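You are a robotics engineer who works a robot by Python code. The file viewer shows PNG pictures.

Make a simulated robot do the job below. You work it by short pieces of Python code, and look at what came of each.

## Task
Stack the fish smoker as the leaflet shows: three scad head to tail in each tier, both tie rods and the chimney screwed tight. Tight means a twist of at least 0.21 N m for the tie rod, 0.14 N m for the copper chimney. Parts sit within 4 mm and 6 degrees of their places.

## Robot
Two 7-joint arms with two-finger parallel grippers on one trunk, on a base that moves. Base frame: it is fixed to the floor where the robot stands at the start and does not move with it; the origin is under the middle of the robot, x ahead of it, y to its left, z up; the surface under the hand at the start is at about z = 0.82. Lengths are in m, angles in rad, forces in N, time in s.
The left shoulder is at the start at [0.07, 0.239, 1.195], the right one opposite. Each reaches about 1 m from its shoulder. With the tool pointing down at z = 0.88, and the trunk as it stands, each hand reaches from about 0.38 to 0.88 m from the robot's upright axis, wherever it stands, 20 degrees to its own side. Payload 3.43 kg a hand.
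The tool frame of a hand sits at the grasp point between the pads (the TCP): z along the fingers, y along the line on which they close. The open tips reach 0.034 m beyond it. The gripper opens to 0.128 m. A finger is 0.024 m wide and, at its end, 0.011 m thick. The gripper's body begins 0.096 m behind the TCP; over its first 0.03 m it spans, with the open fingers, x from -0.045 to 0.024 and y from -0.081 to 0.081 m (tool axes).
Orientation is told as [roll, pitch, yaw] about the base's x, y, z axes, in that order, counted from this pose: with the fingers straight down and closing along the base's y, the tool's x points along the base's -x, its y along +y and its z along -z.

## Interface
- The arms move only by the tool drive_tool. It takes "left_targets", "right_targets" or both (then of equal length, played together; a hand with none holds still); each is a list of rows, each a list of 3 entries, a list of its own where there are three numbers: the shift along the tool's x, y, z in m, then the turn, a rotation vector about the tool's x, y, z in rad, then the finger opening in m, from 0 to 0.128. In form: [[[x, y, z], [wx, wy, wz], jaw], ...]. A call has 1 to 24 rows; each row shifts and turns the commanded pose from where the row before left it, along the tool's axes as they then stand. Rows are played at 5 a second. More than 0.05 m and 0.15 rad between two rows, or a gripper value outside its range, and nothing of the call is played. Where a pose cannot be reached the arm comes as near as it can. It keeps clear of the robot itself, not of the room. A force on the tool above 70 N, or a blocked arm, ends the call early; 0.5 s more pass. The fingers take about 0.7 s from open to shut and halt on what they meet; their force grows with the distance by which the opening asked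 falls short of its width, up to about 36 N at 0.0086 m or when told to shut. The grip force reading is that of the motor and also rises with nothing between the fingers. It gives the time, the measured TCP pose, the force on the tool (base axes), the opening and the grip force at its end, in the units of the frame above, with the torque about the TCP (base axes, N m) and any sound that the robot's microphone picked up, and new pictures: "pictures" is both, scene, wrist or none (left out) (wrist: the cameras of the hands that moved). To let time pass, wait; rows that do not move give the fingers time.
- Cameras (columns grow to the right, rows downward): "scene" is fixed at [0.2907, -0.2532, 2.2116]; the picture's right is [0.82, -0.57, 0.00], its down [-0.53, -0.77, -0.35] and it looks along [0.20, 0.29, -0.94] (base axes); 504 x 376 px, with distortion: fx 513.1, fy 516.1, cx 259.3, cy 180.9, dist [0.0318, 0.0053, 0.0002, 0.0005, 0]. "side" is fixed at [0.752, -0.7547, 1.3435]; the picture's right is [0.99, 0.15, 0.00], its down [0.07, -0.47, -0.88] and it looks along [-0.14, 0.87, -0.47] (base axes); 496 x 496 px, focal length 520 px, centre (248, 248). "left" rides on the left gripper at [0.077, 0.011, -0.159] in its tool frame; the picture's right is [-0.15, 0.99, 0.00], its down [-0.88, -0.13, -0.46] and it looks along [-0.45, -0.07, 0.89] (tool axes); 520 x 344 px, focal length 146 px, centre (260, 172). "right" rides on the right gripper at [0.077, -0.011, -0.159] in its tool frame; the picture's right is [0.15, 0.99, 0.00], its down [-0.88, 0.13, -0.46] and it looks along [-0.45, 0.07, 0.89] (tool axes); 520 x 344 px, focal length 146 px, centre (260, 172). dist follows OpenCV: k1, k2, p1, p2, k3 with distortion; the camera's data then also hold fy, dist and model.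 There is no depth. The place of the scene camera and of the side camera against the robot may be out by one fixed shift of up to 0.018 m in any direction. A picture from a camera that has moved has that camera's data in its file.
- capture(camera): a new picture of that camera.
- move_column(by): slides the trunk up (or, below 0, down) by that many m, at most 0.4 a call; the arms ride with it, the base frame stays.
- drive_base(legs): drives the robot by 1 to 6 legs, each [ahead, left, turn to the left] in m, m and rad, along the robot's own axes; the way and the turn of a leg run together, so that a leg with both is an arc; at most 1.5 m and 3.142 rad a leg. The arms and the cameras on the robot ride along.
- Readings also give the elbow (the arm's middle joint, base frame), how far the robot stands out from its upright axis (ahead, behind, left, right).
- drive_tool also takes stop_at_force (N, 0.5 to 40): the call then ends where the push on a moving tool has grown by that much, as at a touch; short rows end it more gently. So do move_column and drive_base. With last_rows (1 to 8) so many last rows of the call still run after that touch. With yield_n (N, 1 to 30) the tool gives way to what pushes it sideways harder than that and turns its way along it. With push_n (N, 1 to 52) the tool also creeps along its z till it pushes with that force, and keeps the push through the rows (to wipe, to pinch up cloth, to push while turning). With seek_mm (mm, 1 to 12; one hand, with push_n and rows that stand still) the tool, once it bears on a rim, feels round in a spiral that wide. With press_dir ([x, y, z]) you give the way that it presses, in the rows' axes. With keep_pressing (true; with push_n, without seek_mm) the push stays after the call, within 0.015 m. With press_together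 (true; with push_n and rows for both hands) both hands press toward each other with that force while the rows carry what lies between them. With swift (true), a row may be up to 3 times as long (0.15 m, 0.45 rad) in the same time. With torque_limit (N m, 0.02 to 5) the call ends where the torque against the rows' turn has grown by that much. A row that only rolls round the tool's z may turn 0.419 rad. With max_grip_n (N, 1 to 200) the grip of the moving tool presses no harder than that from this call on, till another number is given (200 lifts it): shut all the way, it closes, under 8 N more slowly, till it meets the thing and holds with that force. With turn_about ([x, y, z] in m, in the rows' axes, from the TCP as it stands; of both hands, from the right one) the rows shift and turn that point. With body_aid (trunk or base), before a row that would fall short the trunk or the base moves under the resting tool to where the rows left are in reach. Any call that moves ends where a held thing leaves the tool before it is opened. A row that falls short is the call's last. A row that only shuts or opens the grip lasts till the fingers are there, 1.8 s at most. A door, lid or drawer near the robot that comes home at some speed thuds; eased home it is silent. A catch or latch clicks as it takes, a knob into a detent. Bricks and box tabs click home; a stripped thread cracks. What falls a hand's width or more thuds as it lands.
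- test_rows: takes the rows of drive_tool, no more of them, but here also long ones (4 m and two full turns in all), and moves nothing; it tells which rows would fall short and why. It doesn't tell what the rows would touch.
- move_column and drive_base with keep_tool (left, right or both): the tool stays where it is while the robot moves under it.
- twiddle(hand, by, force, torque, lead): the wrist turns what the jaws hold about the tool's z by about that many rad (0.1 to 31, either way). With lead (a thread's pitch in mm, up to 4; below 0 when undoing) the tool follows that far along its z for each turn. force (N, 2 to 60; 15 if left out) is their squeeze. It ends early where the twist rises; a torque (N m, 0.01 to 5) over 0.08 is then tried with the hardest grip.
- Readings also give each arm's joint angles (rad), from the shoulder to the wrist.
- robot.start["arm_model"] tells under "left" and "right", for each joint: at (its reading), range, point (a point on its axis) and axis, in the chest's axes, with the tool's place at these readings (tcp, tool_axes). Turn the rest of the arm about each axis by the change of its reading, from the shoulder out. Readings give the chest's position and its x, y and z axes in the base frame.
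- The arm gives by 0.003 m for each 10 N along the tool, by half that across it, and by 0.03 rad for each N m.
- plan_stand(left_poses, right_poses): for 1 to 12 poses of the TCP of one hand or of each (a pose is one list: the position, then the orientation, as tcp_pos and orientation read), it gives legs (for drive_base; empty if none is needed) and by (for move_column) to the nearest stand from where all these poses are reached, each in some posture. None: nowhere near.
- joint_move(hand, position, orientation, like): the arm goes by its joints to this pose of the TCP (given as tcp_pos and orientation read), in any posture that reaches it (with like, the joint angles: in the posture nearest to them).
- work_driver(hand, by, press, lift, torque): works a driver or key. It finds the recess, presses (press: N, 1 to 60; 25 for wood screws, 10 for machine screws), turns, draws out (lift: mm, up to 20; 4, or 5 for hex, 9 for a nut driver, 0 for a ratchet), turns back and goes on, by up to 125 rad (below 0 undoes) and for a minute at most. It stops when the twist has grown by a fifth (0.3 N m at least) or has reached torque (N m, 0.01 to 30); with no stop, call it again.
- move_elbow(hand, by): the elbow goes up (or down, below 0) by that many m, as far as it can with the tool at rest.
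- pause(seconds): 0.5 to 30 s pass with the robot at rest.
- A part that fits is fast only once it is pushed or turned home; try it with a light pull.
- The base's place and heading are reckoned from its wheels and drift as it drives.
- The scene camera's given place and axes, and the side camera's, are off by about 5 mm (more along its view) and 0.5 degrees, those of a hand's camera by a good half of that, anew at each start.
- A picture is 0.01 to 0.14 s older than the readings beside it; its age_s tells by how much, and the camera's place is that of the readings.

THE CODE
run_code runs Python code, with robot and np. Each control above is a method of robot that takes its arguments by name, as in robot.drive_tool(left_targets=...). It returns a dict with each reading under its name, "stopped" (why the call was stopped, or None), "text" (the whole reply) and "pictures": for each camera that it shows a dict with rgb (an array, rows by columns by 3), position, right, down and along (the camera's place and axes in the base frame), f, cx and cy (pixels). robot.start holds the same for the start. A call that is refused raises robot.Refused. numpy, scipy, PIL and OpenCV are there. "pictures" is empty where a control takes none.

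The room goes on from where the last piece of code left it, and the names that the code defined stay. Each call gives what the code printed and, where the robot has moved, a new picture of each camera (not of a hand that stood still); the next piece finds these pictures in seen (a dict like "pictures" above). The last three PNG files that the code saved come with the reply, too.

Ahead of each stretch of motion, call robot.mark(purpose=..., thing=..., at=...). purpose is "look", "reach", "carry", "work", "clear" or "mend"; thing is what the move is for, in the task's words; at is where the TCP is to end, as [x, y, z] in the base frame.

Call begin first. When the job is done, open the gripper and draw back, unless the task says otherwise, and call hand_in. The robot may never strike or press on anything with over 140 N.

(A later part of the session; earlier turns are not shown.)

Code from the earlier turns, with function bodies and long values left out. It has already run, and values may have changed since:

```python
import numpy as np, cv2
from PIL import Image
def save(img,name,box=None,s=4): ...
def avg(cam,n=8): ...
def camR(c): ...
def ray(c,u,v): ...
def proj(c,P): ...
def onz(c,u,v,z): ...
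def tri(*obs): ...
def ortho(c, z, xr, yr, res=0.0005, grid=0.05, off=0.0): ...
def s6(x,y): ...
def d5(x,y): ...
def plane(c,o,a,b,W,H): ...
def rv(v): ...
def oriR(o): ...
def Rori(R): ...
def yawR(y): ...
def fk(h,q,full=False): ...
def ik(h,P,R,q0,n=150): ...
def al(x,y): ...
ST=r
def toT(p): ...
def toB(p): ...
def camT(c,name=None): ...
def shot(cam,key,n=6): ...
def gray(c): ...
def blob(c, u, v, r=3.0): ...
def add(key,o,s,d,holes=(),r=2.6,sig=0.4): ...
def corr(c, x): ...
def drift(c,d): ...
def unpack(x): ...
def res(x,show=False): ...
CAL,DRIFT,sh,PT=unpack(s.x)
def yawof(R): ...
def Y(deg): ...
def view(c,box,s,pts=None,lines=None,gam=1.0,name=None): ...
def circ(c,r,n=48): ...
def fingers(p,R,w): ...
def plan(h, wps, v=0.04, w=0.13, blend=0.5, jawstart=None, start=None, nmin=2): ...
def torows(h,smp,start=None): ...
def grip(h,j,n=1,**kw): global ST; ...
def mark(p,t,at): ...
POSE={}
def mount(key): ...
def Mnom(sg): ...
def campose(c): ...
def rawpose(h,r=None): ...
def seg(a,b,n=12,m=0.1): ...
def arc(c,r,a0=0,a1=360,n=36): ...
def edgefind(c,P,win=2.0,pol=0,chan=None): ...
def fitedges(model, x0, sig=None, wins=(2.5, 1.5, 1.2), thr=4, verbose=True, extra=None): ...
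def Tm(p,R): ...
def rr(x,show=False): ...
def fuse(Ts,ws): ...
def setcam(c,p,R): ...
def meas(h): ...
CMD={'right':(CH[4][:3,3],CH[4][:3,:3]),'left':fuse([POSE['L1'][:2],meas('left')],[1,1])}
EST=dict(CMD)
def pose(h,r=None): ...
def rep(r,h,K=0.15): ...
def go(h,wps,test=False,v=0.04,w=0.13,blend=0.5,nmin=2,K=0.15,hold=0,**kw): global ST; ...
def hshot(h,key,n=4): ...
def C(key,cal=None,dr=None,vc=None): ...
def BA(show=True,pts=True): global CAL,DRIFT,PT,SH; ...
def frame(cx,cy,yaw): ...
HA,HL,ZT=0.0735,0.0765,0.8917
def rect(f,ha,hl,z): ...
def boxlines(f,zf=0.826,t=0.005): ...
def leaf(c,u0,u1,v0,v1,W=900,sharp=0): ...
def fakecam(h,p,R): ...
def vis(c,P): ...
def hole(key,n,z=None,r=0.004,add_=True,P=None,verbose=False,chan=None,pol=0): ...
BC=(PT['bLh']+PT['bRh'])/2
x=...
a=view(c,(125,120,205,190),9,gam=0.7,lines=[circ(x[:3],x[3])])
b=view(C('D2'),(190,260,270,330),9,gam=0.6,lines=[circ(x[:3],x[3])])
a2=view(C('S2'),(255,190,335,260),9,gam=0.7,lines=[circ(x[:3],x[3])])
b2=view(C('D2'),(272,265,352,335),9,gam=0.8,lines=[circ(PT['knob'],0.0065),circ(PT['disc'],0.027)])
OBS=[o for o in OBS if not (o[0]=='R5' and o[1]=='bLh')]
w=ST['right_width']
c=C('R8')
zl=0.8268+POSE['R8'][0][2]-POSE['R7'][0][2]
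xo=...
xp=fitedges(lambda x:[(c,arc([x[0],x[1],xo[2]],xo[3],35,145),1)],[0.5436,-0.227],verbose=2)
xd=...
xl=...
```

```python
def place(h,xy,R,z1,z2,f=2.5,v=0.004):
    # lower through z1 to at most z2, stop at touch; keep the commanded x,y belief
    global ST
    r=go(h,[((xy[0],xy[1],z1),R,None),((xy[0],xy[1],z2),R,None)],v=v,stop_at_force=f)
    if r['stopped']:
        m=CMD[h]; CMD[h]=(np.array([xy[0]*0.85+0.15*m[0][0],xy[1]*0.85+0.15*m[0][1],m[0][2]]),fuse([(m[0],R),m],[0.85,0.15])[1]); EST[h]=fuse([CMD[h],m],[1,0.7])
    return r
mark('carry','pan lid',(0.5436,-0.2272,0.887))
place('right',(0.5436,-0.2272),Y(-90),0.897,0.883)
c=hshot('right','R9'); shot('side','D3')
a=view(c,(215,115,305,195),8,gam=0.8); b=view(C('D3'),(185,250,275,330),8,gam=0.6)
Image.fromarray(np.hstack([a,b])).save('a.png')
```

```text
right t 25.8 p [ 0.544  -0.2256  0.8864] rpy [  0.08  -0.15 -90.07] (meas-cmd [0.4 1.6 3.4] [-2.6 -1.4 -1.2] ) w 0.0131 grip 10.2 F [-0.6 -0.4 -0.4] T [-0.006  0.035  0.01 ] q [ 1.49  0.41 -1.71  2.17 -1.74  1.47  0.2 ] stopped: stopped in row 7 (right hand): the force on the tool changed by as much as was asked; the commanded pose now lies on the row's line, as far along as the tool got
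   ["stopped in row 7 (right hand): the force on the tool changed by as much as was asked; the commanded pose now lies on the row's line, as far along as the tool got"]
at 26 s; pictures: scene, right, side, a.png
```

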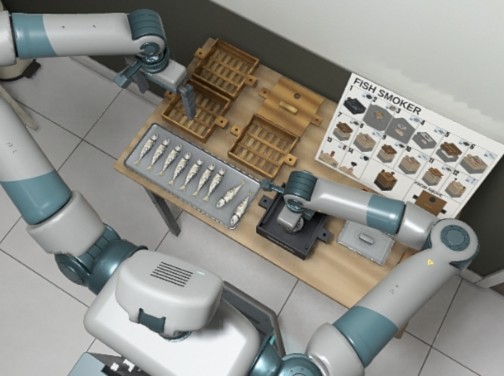

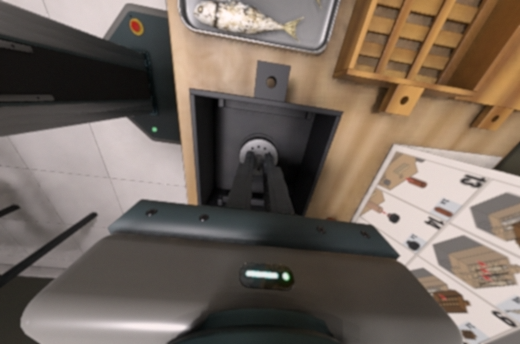

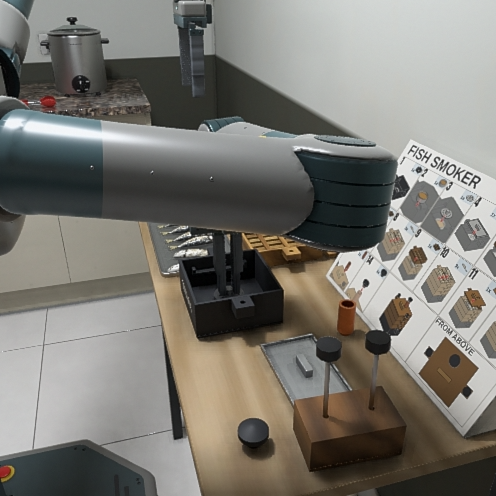

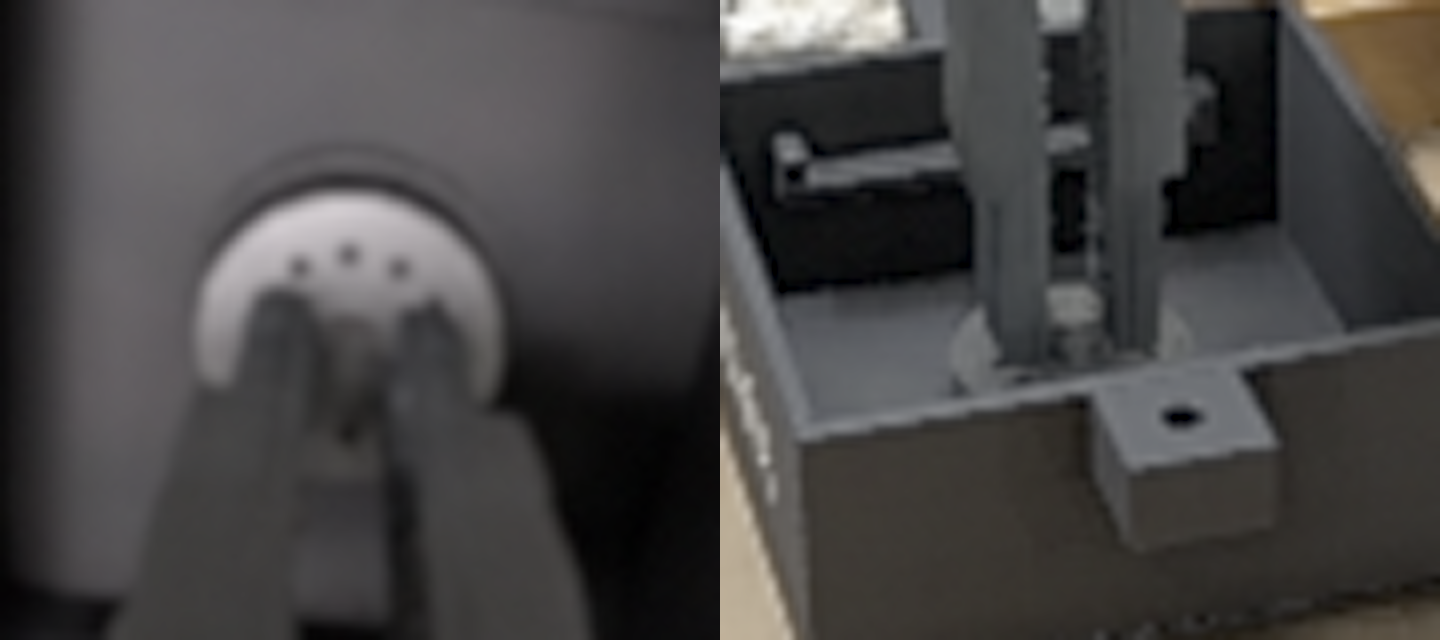

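```python
mark('clear','pan lid',(0.5436,-0.227,0.95))
grip('right',0.026)
TC=(PT['tFL']+PT['tFR']+PT['tNL']+PT['tNR'])/4; d=PT['tFL']-PT['tFR']+PT['tNL']-PT['tNR']; ty=np.degrees(np.arctan2(-d[0],d[1])); print(TC,ty)
mark('reach','drip tray',(TC[0],TC[1],0.861))
go('right',[((0.5436,-0.227,0.96),Y(-90),0.026),((TC[0]-0.01,TC[1]+0.02,0.96),Y(-90+ty),0.028),((TC[0],TC[1],0.905),Y(-90+ty),0.028)])
c=hshot('right','R10',12); shot('scene','S3')
view(c,(120,0,400,230),5,name='a.png',gam=0.8,pts=[PT[n] for n in ('tFL','tFR','tNL','tNR','bRh','bFR','bNR','chim')],lines=fingers(*POSE['R10']))
Image.fromarray(leaf(c,0.33,0.83,0.40,0.68,1500,sharp=15)).save('b.png')
```

```text
right t 26.4 p [ 0.5437 -0.2272  0.8869] rpy [  0.01  -0.09 -90.01] (meas-cmd [ 0.  -0.6  1.1] [-2.4  0.1 -0.1] ) w 0.0262 grip 0.1 F [-0.3 -0.3  0.1] T [ 0.009 -0.004 -0.01 ] q [ 1.49  0.42 -1.71  2.17 -1.74  1.47  0.2 ] stopped: None
   ['heard: snap']
[ 0.6118 -0.4229  0.8289] 2.834817857699372
right t 29.6 p [ 0.6117 -0.4235  0.9046] rpy [  0.06   0.03 -87.2 ] (meas-cmd [-0.3 -1.1 -0.9] [ 1.  -2.2 -1.4] ) w 0.0272 grip 0.1 F [-0.1  0.  -0.2] T [-0.035 -0.006  0.   ] q [ 1.54  0.89 -1.67  2.12 -1.66  1.47 -0.39] stopped: None
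at 30 s; pictures: scene, right, side, a.png, b.png
```

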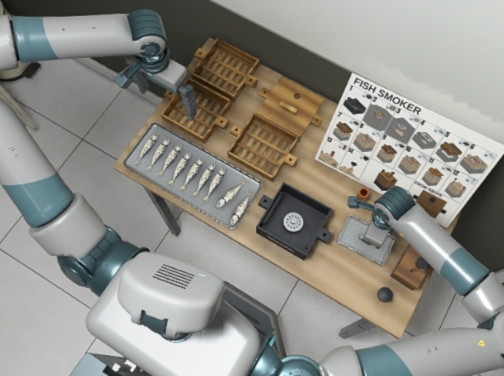

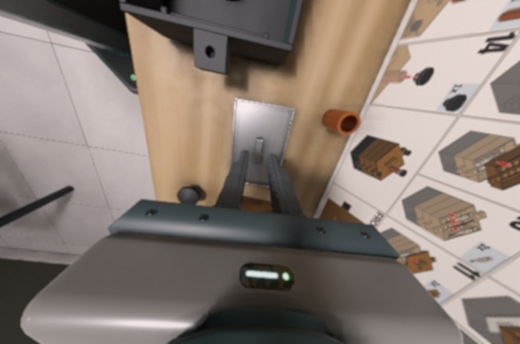

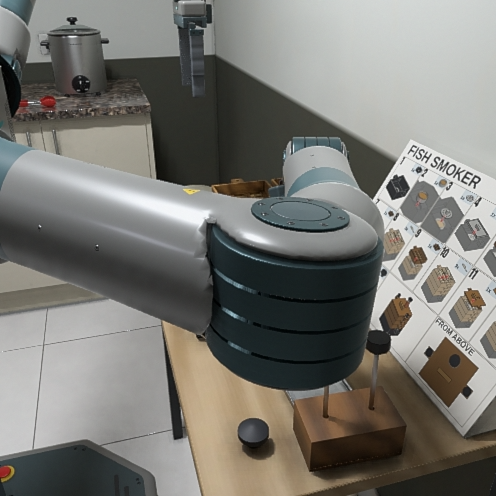

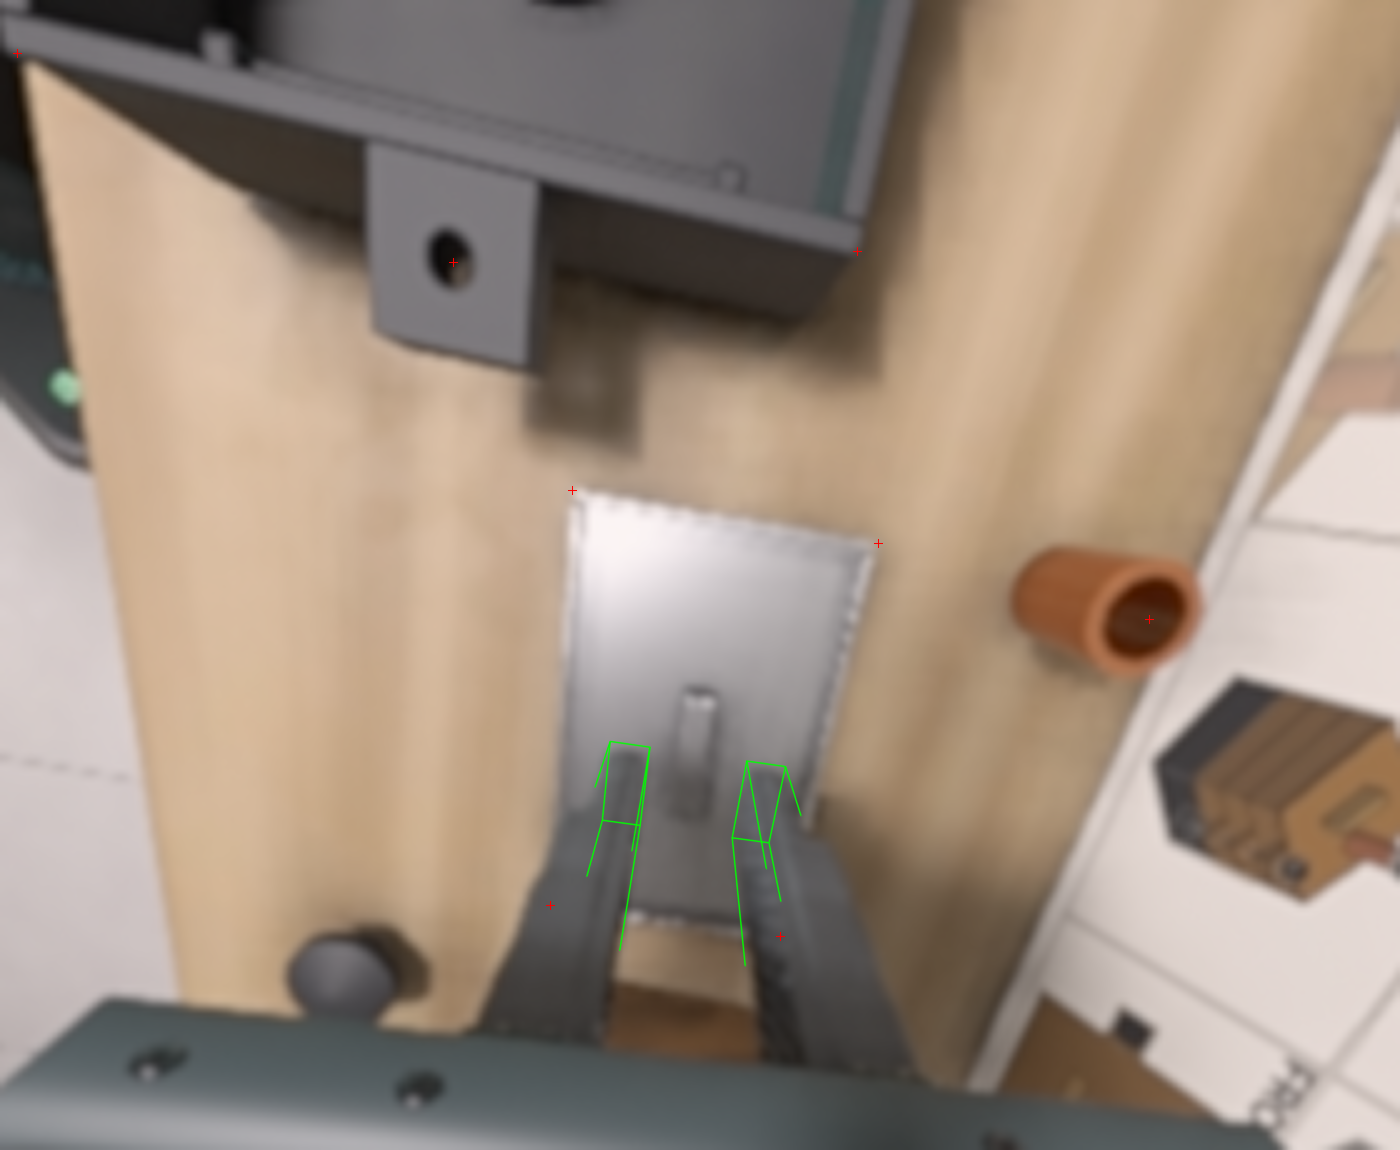

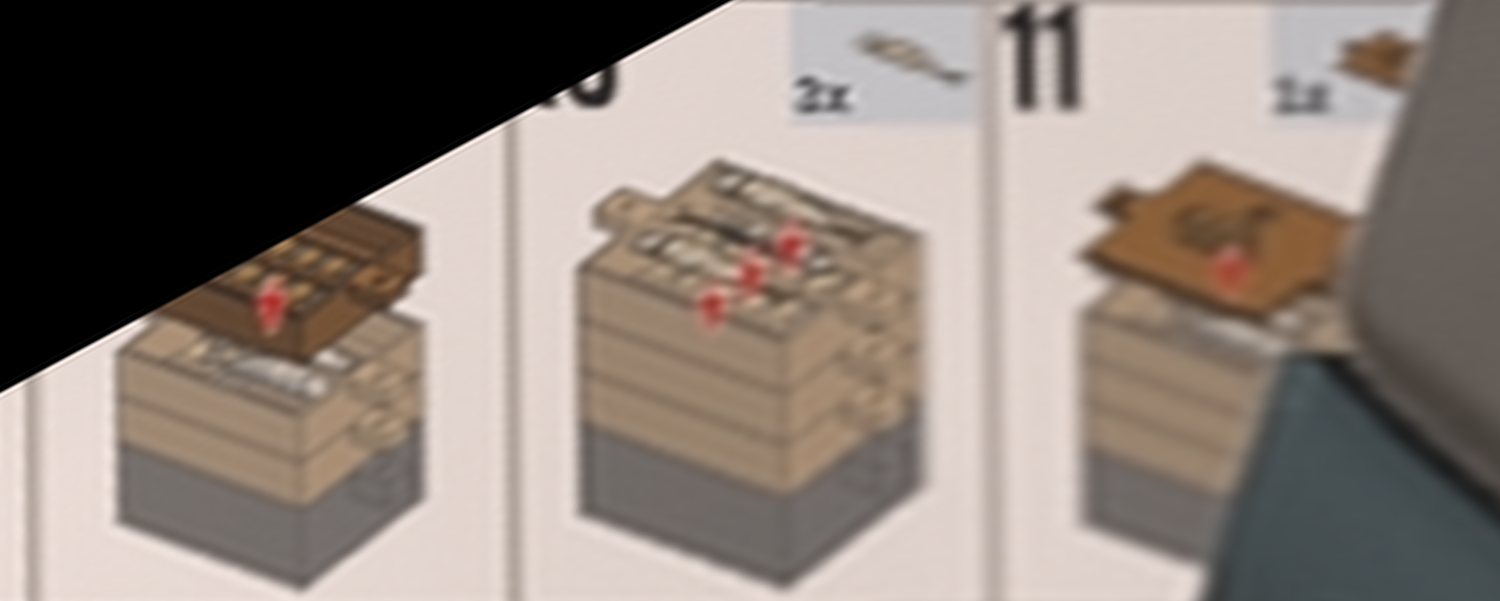

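```python
add('R10',(120,0),5,dict(bFR=(858,253),eRN=(374,329),eRF=(524,367),chim=(1143,617),tNL=(570,490),tFL=(877,541)))
OBS.append(('R10','bRh',120+450/5,258/5,0.25))
OBS.append(('R8','bLh',160+778/7,60+157/7,0.25)); add('R8',(160,60),7,dict(bNL=(270,196),bFL=(1226,346)))
print(hole('R8','ARh'),hole('R8','lRh'))
BA(pts=False); BC=(PT['bLh']+PT['bRh'])/2; d=PT['bLh']-PT['bRh']; BYAW=np.arctan2(-d[0],d[1]); print(BC,np.degrees(BYAW))
print('lid on pan',fitedges(lambda x:[(C('S3'),arc([x[0],x[1],0.8505],x[2],0,350),1)],[0.544,-0.2275,0.0275],verbose=0))
hA=tri((C('R3'),230+561/5,808/5),(C('R2'),230+513/5,755/5),(C('R10'),120+699/5,692/5),(C('D0'),190+657/6,270+505/6))
hB=tri((C('R3'),230+525/5,938/5),(C('R2'),230+479/5,870/5),(C('R10'),120+690/5,817/5),(C('D0'),190+717/6,270+600/6))
print(hA,hB)
# ledge
for n,(a_,b_) in dict(ledgeN=((170+26.2,240+33.2),(170+353/7,40+484/7)),ledgeF=((170+74.5,240+25.8),(170+975/7,40+567/7)),stopN=((170+24.3,240+29.3),(170+326/7,40+488/7))).items():
    print(n,tri((C('D0'),*a_),(C('R5'),*b_)))
TC=(PT['tFL']+PT['tFR']+PT['tNL']+PT['tNR'])/4; d=PT['tFL']-PT['tFR']+PT['tNL']-PT['tNR']; ty=np.degrees(np.arctan2(-d[0],d[1])); print(TC,ty,[PT[n] for n in('tFL','tFR','tNL','tNR')])
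ft=frame(TC[0],TC[1],np.radians(ty))
ims=[view(C('R3'),(295,110,395,220),6,lines=[rect(ft,0.0445,0.0695,0.829),rect(ft,0.005,0.020,0.837)]),view(C('D0'),(255,325,355,435),6,lines=[rect(ft,0.0445,0.0695,0.829),rect(ft,0.005,0.020,0.837)])]
Image.fromarray(np.hstack(ims)).save('a.png')
```

```text
(array([ 0.6958, -0.1278,  0.8633]), np.float64(0.0038332761544844314), array([392.012,  99.177])) (array([ 0.8606, -0.1267,  0.8338]), np.float64(0.003964205191315607), array([477.9619, 116.356 ]))
D0 rms [0.29 0.17]  []
L0 rms [0.18 0.22] [-0.  -0.6  0.5  0.7  0.9  0.3] [('lLh', [0.4, 0.6])]
L1 rms [0.32 0.37] [-0.   0.8 -0.3 -0.8 -0.5 -0.6] [('CLh', [0.1, 0.5]), ('lLh', [-0.2, -0.9]), ('bFR', [0.1, 1.0])]
R0 rms [0.18 0.35] [-0.1  0.3  0.  -0.8 -0.5  1.3] [('CRh', [-0.1, 1.0])]
R1 rms [0.32 0.36] [ 0.1 -0.5 -0.3  0.4 -0.2  1.2] []
R10 rms [0.27 0.55] [ 0.3  0.4 -0.1 -0.2  1.1 -0.6] [('eRN', [-0.3, 1.3])]
R2 rms [0.19 0.32] [ 0.5  0.3 -0.2 -0.2  0.2  0. ] []
R3 rms [0.11 0.21] [-0.2 -0.5 -0.   0.2  0.3 -0.4] []
R4 rms [0.1  0.11] [ 0.5 -0.4  0.2  0.2 -0.8  1. ] []
R5 rms [0.16 0.19] [-0.8  0.1  0.3 -0.  -0.2 -0.8] []
R6 rms [0.11 0.13] [-0.5  0.1 -0.3  0.4  0.7 -1.9] []
R8 rms [0.11 0.09] [ 0.2  0.1  0.2 -0.2 -0.2 -0. ] []
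S0 rms [0. 0.]  []
S1 rms [0.21 0.16]  []
scene [-0.0056 -0.0013 -0.0179 -0.0065  0.0049  0.0035] [0.0049 0.0048 0.0031 0.0032 0.0034 0.0024]
side [-0.0156 -0.0054 -0.0008  0.0099  0.0083  0.0145] [0.0023 0.0023 0.0025 0.0014 0.0024 0.0022]
left [-0.0002  0.0009  0.002  -0.001   0.0072 -0.0063] [0.0014 0.0018 0.002  0.0031 0.0024 0.0025]
right [ 0.001  -0.0005 -0.0012 -0.0036  0.0061 -0.0012] [0.0009 0.0012 0.0019 0.002  0.0019 0.0022]
[ 0.5443 -0.2271  0.8915] 0.8237396747591111
lid on pan [ 0.544  -0.227   0.0274]
(array([ 0.6107, -0.4031,  0.8378]), [array([0.9, 0.8]), array([-0.2, -0.5]), array([0.2, 0.1]), array([-0.7,  0.4])]) (array([ 0.6138, -0.4434,  0.8405]), [array([-0.1,  0.4]), array([ 0.2, -0.2]), array([-0.9, -0.6]), array([ 1.1, -0. ])])
ledgeN (array([ 0.4971, -0.1651,  0.8659]), [array([-0.4, -0. ]), array([0.6, 0.2])])
ledgeF (array([ 0.5904, -0.1626,  0.8653]), [array([ 0., -0.]), array([-0.2, -0. ])])
stopN (array([ 0.4948, -0.1651,  0.8745]), [array([-0.,  0.]), array([-0.1, -0. ])])
[ 0.6117 -0.4228  0.8289] 2.7958743175557013 [array([ 0.6536, -0.3508,  0.8285]), array([ 0.659 , -0.4909,  0.8293]), array([ 0.5629, -0.355 ,  0.8294]), array([ 0.5711, -0.4946,  0.8285])]
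at 30 s; pictures: a.png
```

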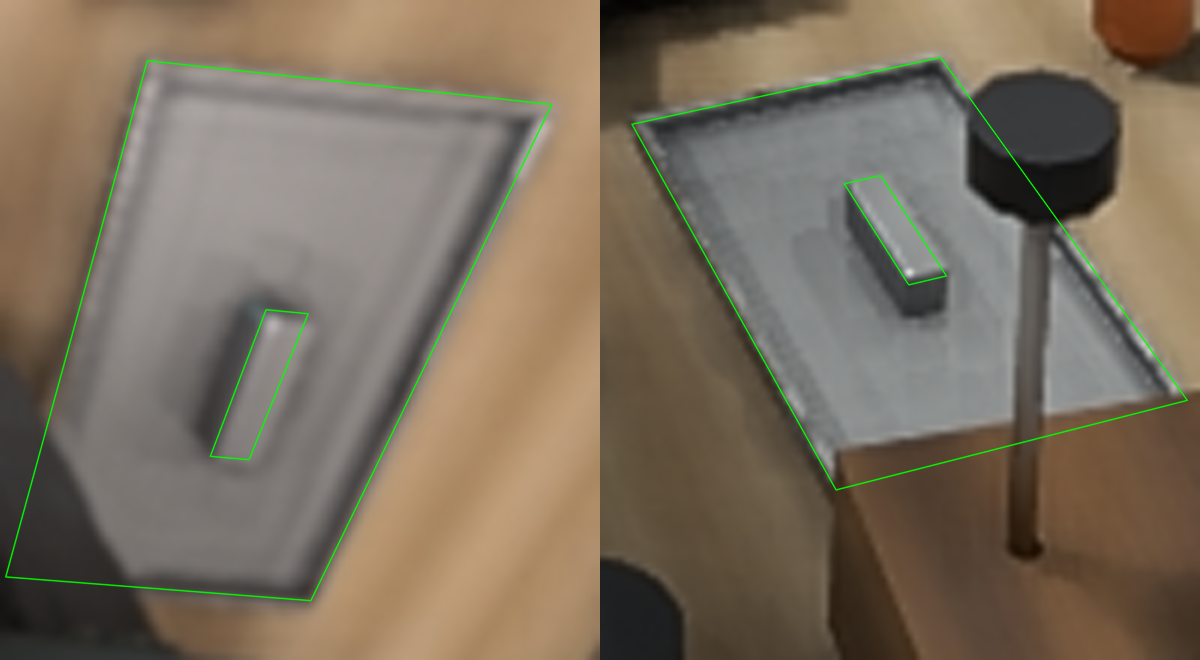

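```python
mark('reach','drip tray',(0.612,-0.423,0.862))
go('right',[((0.612,-0.423,0.862),Y(-90+2.8),0.024)],v=0.02)
grip('right',0.0,max_grip_n=25)
hshot('right','R11')
w=ST['right_width']
if 0.005<w<0.014:
    by=np.degrees(BYAW)
    mark('carry','drip tray',(BC[0],BC[1],0.906))
    go('right',[((0.611,-0.421,0.96),None,None),((BC[0]+0.002,BC[1]-0.004,0.962),Y(-90+by),None),((BC[0],BC[1],0.94),Y(-90+by),None)],v=0.03,hold=1)
    c=hshot('right','R12'); shot('side','D4'); shot('scene','S4')
    view(c,(170,60,350,230),7,name='a.png',gam=0.7,pts=[PT[n] for n in ('bLh','bFL','bNL')])
    view(C('D4'),(170,230,300,345),9,gam=0.6,name='b.png')
```

```text
right t 30.9 p [ 0.6117 -0.4232  0.8619] rpy [ -0.02   0.01 -87.22] (meas-cmd [-0.5 -0.4 -0.2] [ 0.3  0.8 -0.8] ) w 0.0242 grip 0.1 F [-0.2  0.8 -0.2] T [-0.024  0.021  0.03 ] q [ 1.46  0.87 -1.7   2.09 -1.74  1.43 -0.39] stopped: None
right t 32.0 p [ 0.6119 -0.4233  0.8619] rpy [ -0.02   0.02 -87.22] (meas-cmd [-0.1 -0.4 -0.2] [ 0.4  0.4 -0.6] ) w 0.0113 grip 23.7 F [ 0.7  0.2 -0.5] T [-0.018  0.008 -0.06 ] q [ 1.46  0.87 -1.7   2.09 -1.74  1.43 -0.39] stopped: None
right t 35.7 p [ 0.5446 -0.2268  0.94  ] rpy [ -0.06   0.03 -89.09] (meas-cmd [0.5 0.7 0. ] [1. 2. 3.] ) w 0.0112 grip 23.9 F [-0.2 -0.  -1.6] T [-0.004 -0.009 -0.01 ] q [ 1.59  0.42 -1.63  2.19 -1.59  1.52  0.18] stopped: None
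at 36 s; pictures: scene, right, side, a.png, b.png
```

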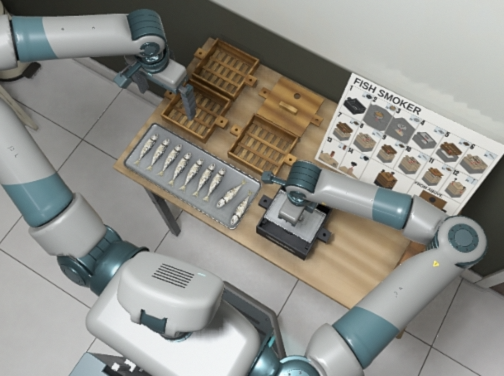

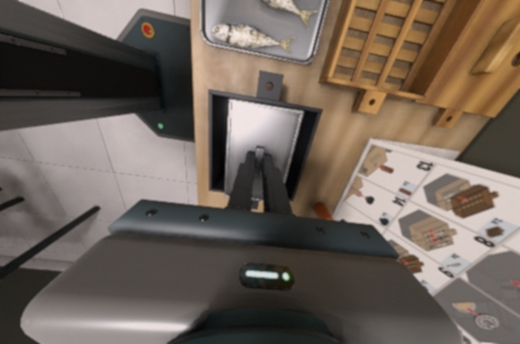

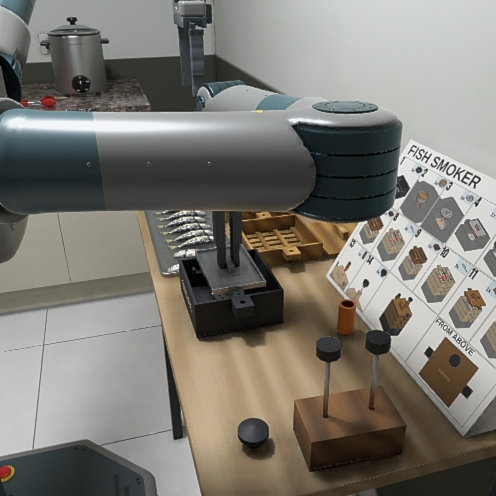

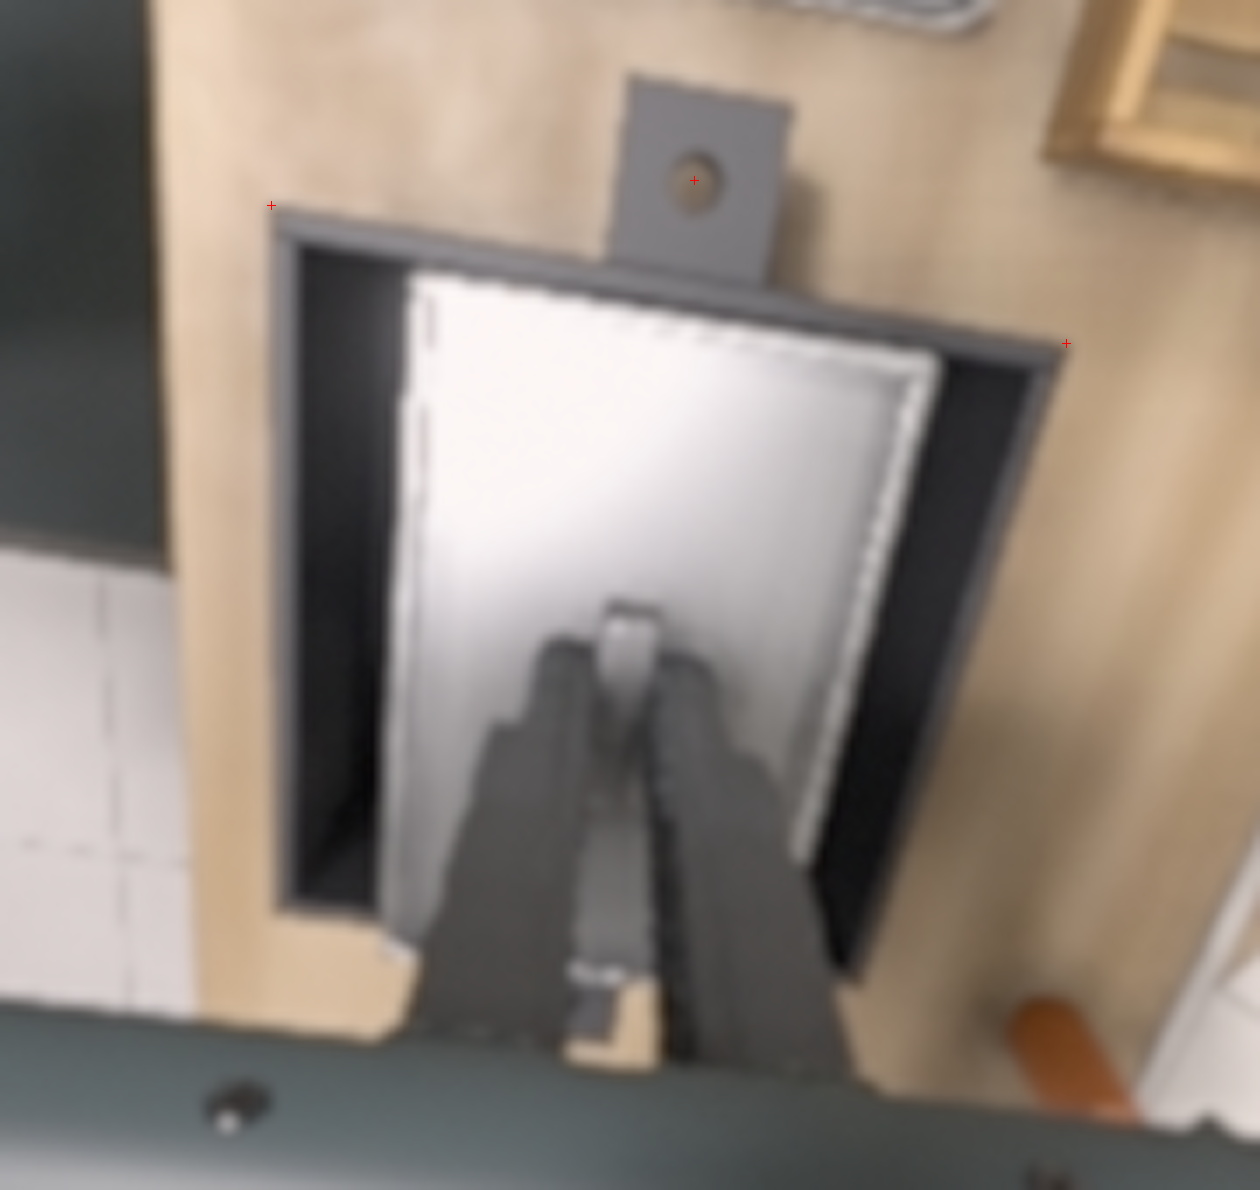

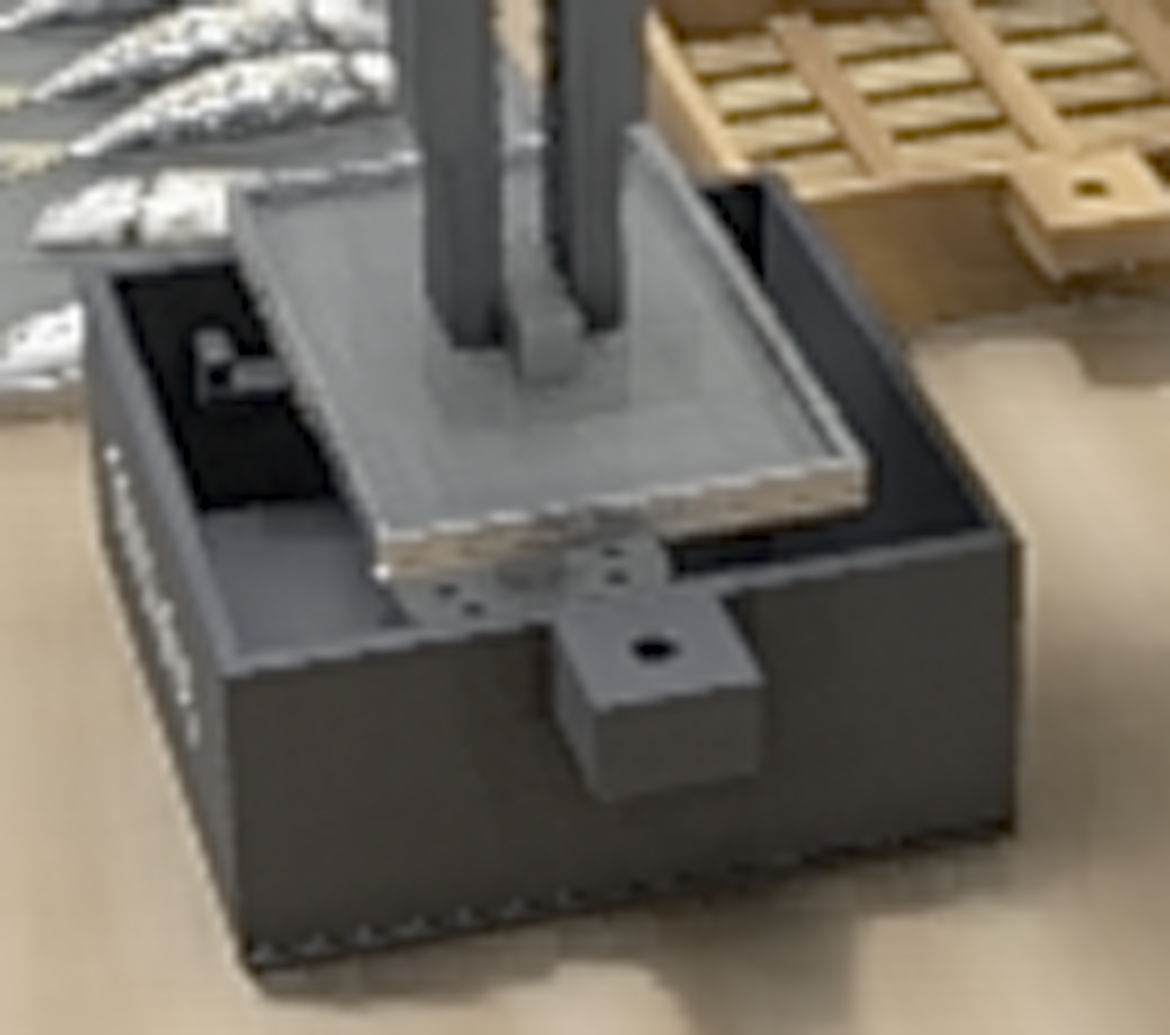

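```python
def side(f,ha,hl,z,which,t0=-0.9,t1=0.9,n=20):
    # CCW edges: F far, L left, N near, R right; t runs CCW from -1 to 1
    t=np.linspace(t0,t1,n); o=np.ones(n)
    P={'F':(ha*o,hl*t),'L':(-ha*t,hl*o),'N':(-ha*o,-hl*t),'R':(ha*t,-hl*o)}[which]
    return f(np.stack([P[0],P[1],z*o],1))
c=C('R12'); ZT=0.8915
def mbox(x):
    f=frame(*x[:3]); ha,hl=x[3],x[4]
    return [(c,side(f,ha,hl,ZT,'L',-0.92,-0.3),-1),(c,side(f,ha,hl,ZT,'L',0.3,0.92),-1),(c,side(f,ha,hl,ZT,'N'),-1),(c,side(f,ha,hl,ZT,'F'),-1),(c,side(f,ha,hl,ZT,'R',-0.95,-0.7,6),-1)]
xb=fitedges(mbox,[BC[0],BC[1],BYAW,HA,HL],verbose=2)
zt_=0.829+POSE['R12'][0][2]-POSE['R11'][0][2]
def mtr(x):
    f=frame(*x[:3]); ha,hl=x[3],x[4]
    return [(c,side(f,ha,hl,zt_,'L'),1),(c,side(f,ha,hl,zt_,'N',-0.9,0.7),1),(c,side(f,ha,hl,zt_,'F',-0.4,0.9),1),(c,side(f,ha,hl,zt_,'R',-0.05,0.15,5),1)]
xt=fitedges(mtr,[BC[0],BC[1],BYAW,0.045,0.070],verbose=2)
print((xt-xb)[:2]*1000,np.degrees(xt[2]-xb[2]))
view(c,(170,60,350,230),7,name='a.png',gam=0.7,lines=[e[1] for e in mbox(xb)+mtr(xt)])
view(C('D4'),(170,230,300,345),9,gam=0.6,name='b.png',lines=[rect(frame(*xt[:3]),0.045,0.070,zt_),rect(frame(*xb[:3]),xb[3],xb[4],ZT)])
```

```text
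fit [ 0.5444 -0.2268  0.0092  0.0743  0.0767] sd [0.0001 0.0001 0.0013 0.0001 0.0001]
[(19, -0.04, 0.2), (20, 0.08, 0.14), (20, 0.01, 0.31), (20, -0.01, 0.15), (6, -0.02, 0.09)]
fit [ 0.545  -0.2284  0.019   0.0463  0.0721] sd [0.0001 0.0002 0.0027 0.0001 0.0002]
[(20, -0.05, 0.1), (20, 0.05, 0.22), (20, 0.01, 0.21), (5, 0.04, 0.22)]
[ 0.5679 -1.5877] 0.5583394145607206
at 36 s; pictures: a.png, b.png
```

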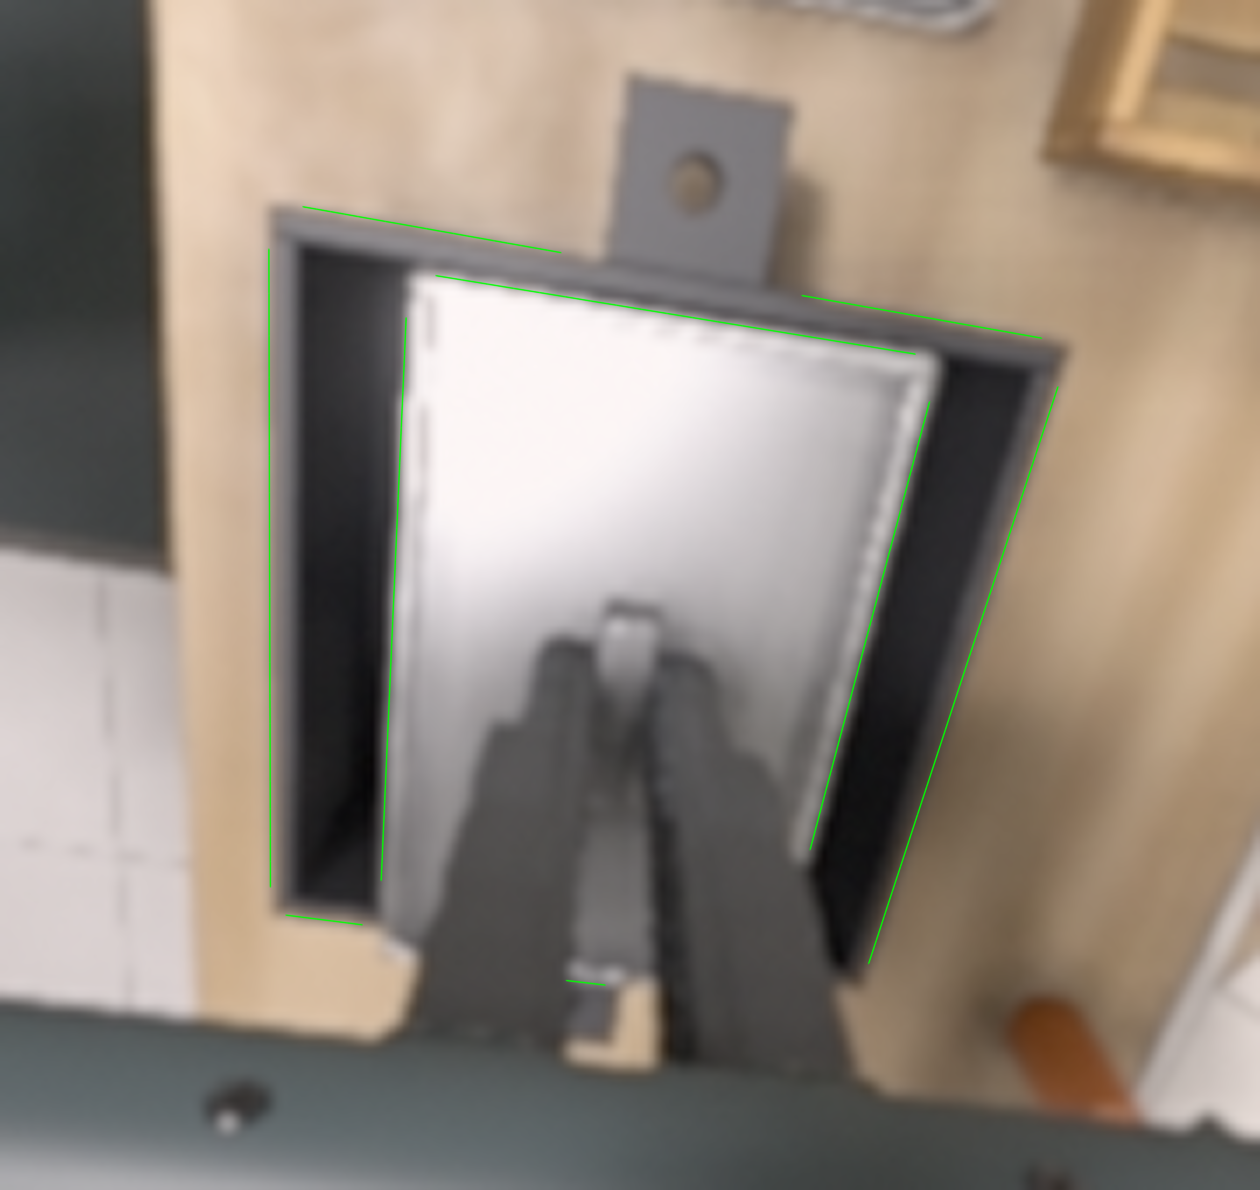

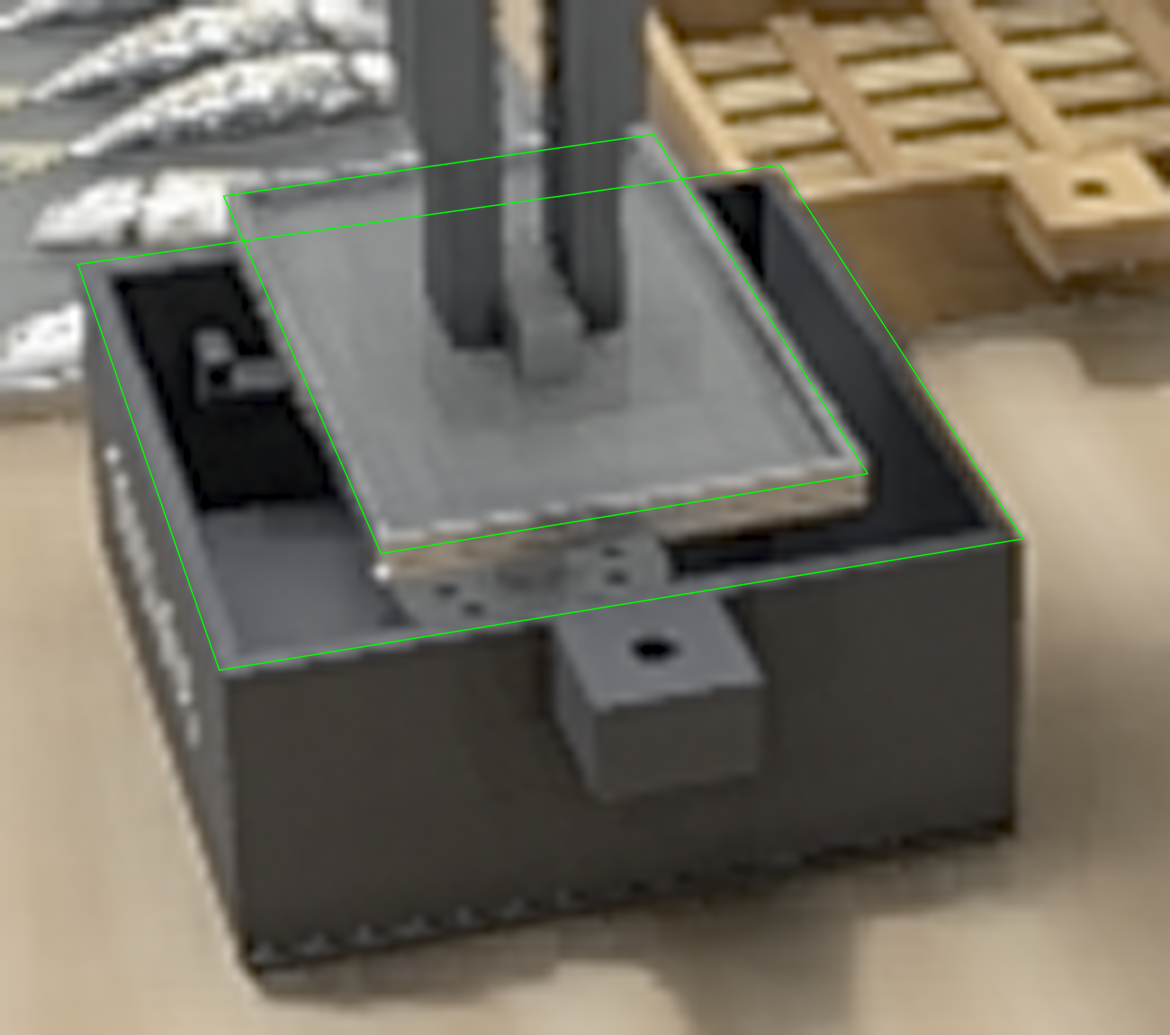

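```python
print(CMD['right'][0],yawof(CMD['right'][1]))
mark('carry','drip tray',(0.5439,-0.2264,0.906))
place('right',(0.5439,-0.2264),Y(-89.4),0.935,0.900,v=0.005)
c=hshot('right','R13'); shot('side','D5')
a=view(c,(180,70,350,220),5,gam=0.8); b=view(C('D5'),(170,230,295,355),6,gam=0.6)
Image.fromarray(np.hstack([a,b])).save('a.png')
```

```text
[ 0.5444 -0.227   0.94  ] [ -0.0168   0.0091 -89.1507]
right t 38.2 p [ 0.5448 -0.2264  0.9052] rpy [  0.14   0.13 -89.34] (meas-cmd [ 0.9 -0.   5.2] [ 2.3 -2.5  1.1] ) w 0.0112 grip 23.7 F [ 0.3 -0.1 -0.3] T [-0.046  0.02  -0.01 ] q [ 1.53  0.42 -1.67  2.18 -1.67  1.49  0.19] stopped: stopped in row 10 (right hand): the force on the tool changed by as much as was asked; the commanded pose now lies on the row's line, as far along as the tool got
   ["stopped in row 10 (right hand): the force on the tool changed by as much as was asked; the commanded pose now lies on the row's line, as far along as the tool got"]
at 38 s; pictures: scene, right, side, a.png
```

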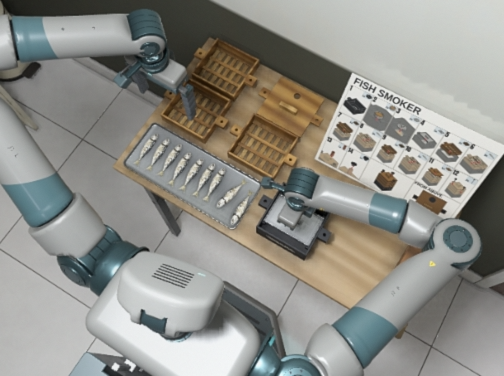

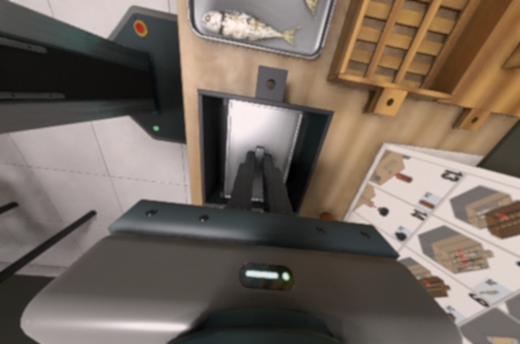

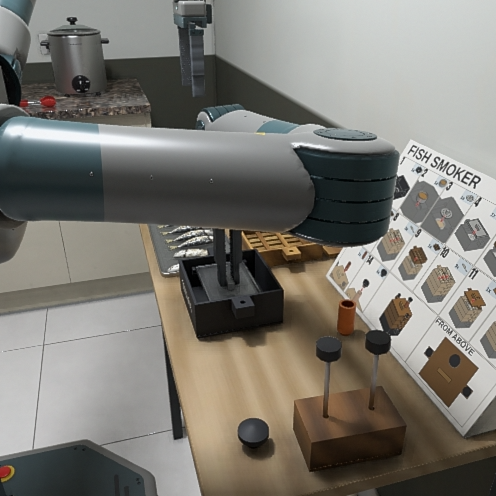

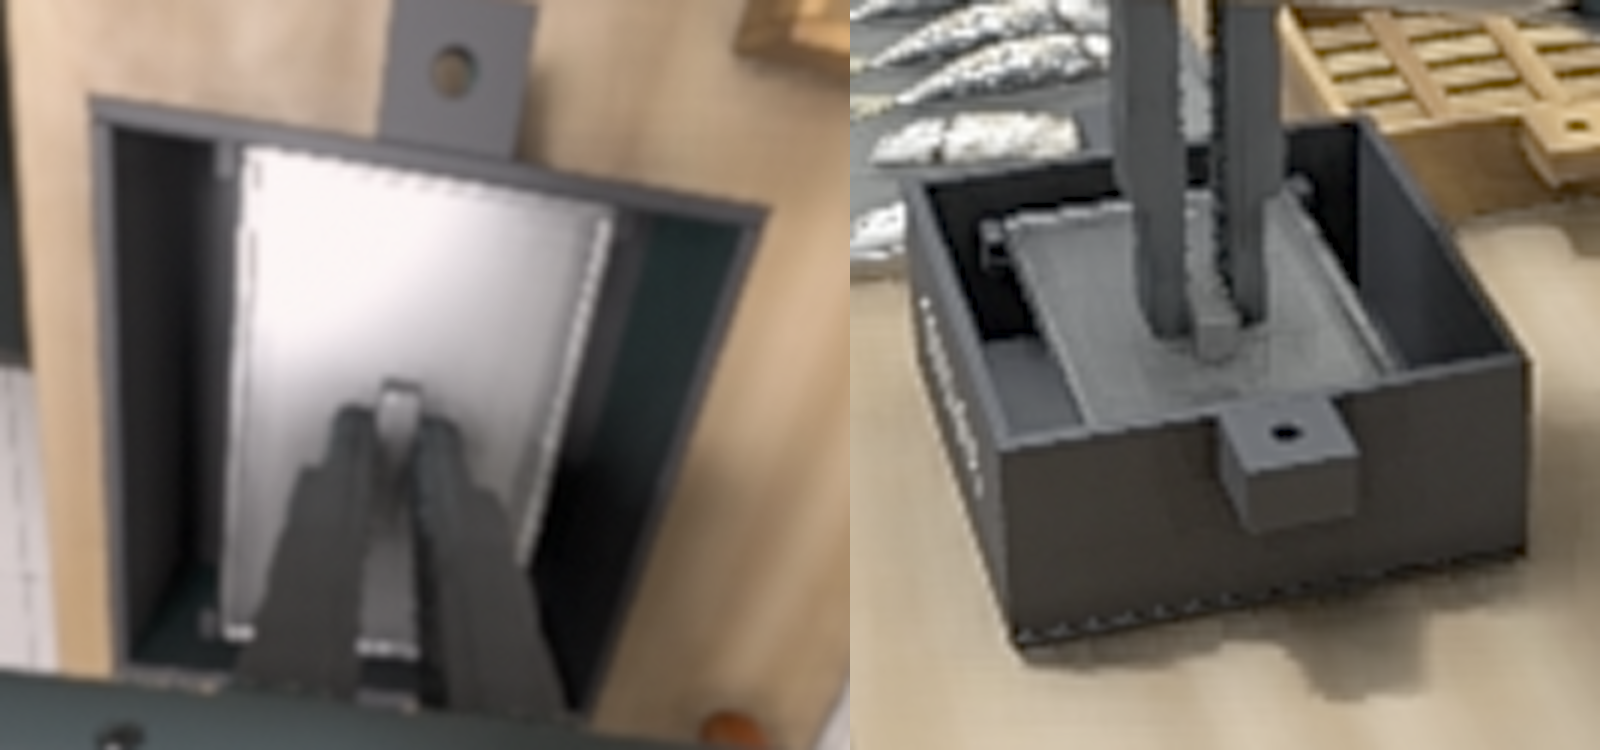

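```python
CH0=toT(ST['chest position']); print(CH0)
def armpts(h,P,R,q0):
    q,e,mg,el=ik(h,np.array(P)-CH0,R,q0); p,r,pts,axs=fk(h,q,True)
    return q,e,mg,pts[1]+CH0,pts[3]+CH0,pts[5]+CH0
def clear(cam,tgt,segs):
    o=cam['position']; best=9
    A=o+np.linspace(0,1,80)[:,None]*(np.array(tgt)-o)
    for a,b in segs:
        B=a+np.linspace(0,1,30)[:,None]*(b-a); best=min(best,np.linalg.norm(A[:,None]-B[None],axis=2).min())
    return best
for P in [(0.36,-0.62,1.02),(0.32,-0.62,1.05),(0.40,-0.56,1.05),(0.585,-0.557,1.10),(0.585,-0.557,1.2),(0.585,-0.557,1.28),(0.585,-0.48,1.25),(0.30,-0.68,1.0)]:
    q,e,mg,sh_,el,wr=armpts('right',P,Y(-90),ST['right_joint angles']); sg=[(sh_,el),(el,wr),(wr,np.array(P))]
    print(P,round(e,3),round(mg,2),q.round(2),el.round(2),'side',[round(clear(C('D0'),t,sg),2) for t in ((0.544,-0.32,0.87),(0.544,-0.135,1.04),(0.5,0.1,0.83))],'scene',[round(clear(C('S0'),t,sg),2) for t in ((0.544,-0.32,0.9),(0.544,-0.32,1.04))])
```

```text
[ 0.1053 -0.1785  1.1905]
(0.36, -0.62, 1.02) 0.047 0.02 [ 0.95  1.88 -0.82  2.49 -1.34  1.51 -0.79] [ 0.1  -0.83  1.27] side [np.float64(0.09), np.float64(0.07), np.float64(0.04)] scene [np.float64(0.29), np.float64(0.32)]
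(0.32, -0.62, 1.05) 0.071 0.02 [ 0.88  2.11 -0.73  2.49 -1.21  1.39 -0.93] [ 0.03 -0.8   1.34] side [np.float64(0.13), np.float64(0.1), np.float64(0.08)] scene [np.float64(0.29), np.float64(0.32)]
(0.4, -0.56, 1.05) 0.04 0.02 [ 1.89  1.5  -1.5   2.49 -1.22  1.76 -0.45] [ 0.23 -0.84  1.21] side [np.float64(0.08), np.float64(0.04), np.float64(0.01)] scene [np.float64(0.25), np.float64(0.26)]
(0.585, -0.557, 1.1) 0.0 0.33 [ 2.11  1.15 -1.83  2.05 -1.27  1.68 -0.68] [ 0.35 -0.8   1.29] side [np.float64(0.09), np.float64(0.04), np.float64(0.05)] scene [np.float64(0.25), np.float64(0.24)]
(0.585, -0.557, 1.2) 0.0 0.22 [ 2.35  1.06 -1.91  1.91 -1.1   1.79 -0.74] [ 0.34 -0.78  1.35] side [np.float64(0.14), np.float64(0.1), np.float64(0.1)] scene [np.float64(0.26), np.float64(0.25)]
(0.585, -0.557, 1.28) 0.0 0.13 [ 2.51  0.97 -1.96  1.75 -1.    1.88 -0.81] [ 0.34 -0.76  1.4 ] side [np.float64(0.19), np.float64(0.14), np.float64(0.15)] scene [np.float64(0.27), np.float64(0.26)]
(0.585, -0.48, 1.25) 0.0 0.24 [ 2.41  0.89 -1.88  1.87 -0.97  1.76 -0.61] [ 0.37 -0.73  1.4 ] side [np.float64(0.2), np.float64(0.14), np.float64(0.16)] scene [np.float64(0.21), np.float64(0.19)]
(0.3, -0.68, 1.0) 0.034 0.02 [ 1.05  2.18 -1.14  2.49 -1.42  1.33 -1.14] [-0.01 -0.79  1.31] side [np.float64(0.14), np.float64(0.12), np.float64(0.1)] scene [np.float64(0.29), np.float64(0.32)]
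at 38 s; pictures: none, as the robot has not moved
```

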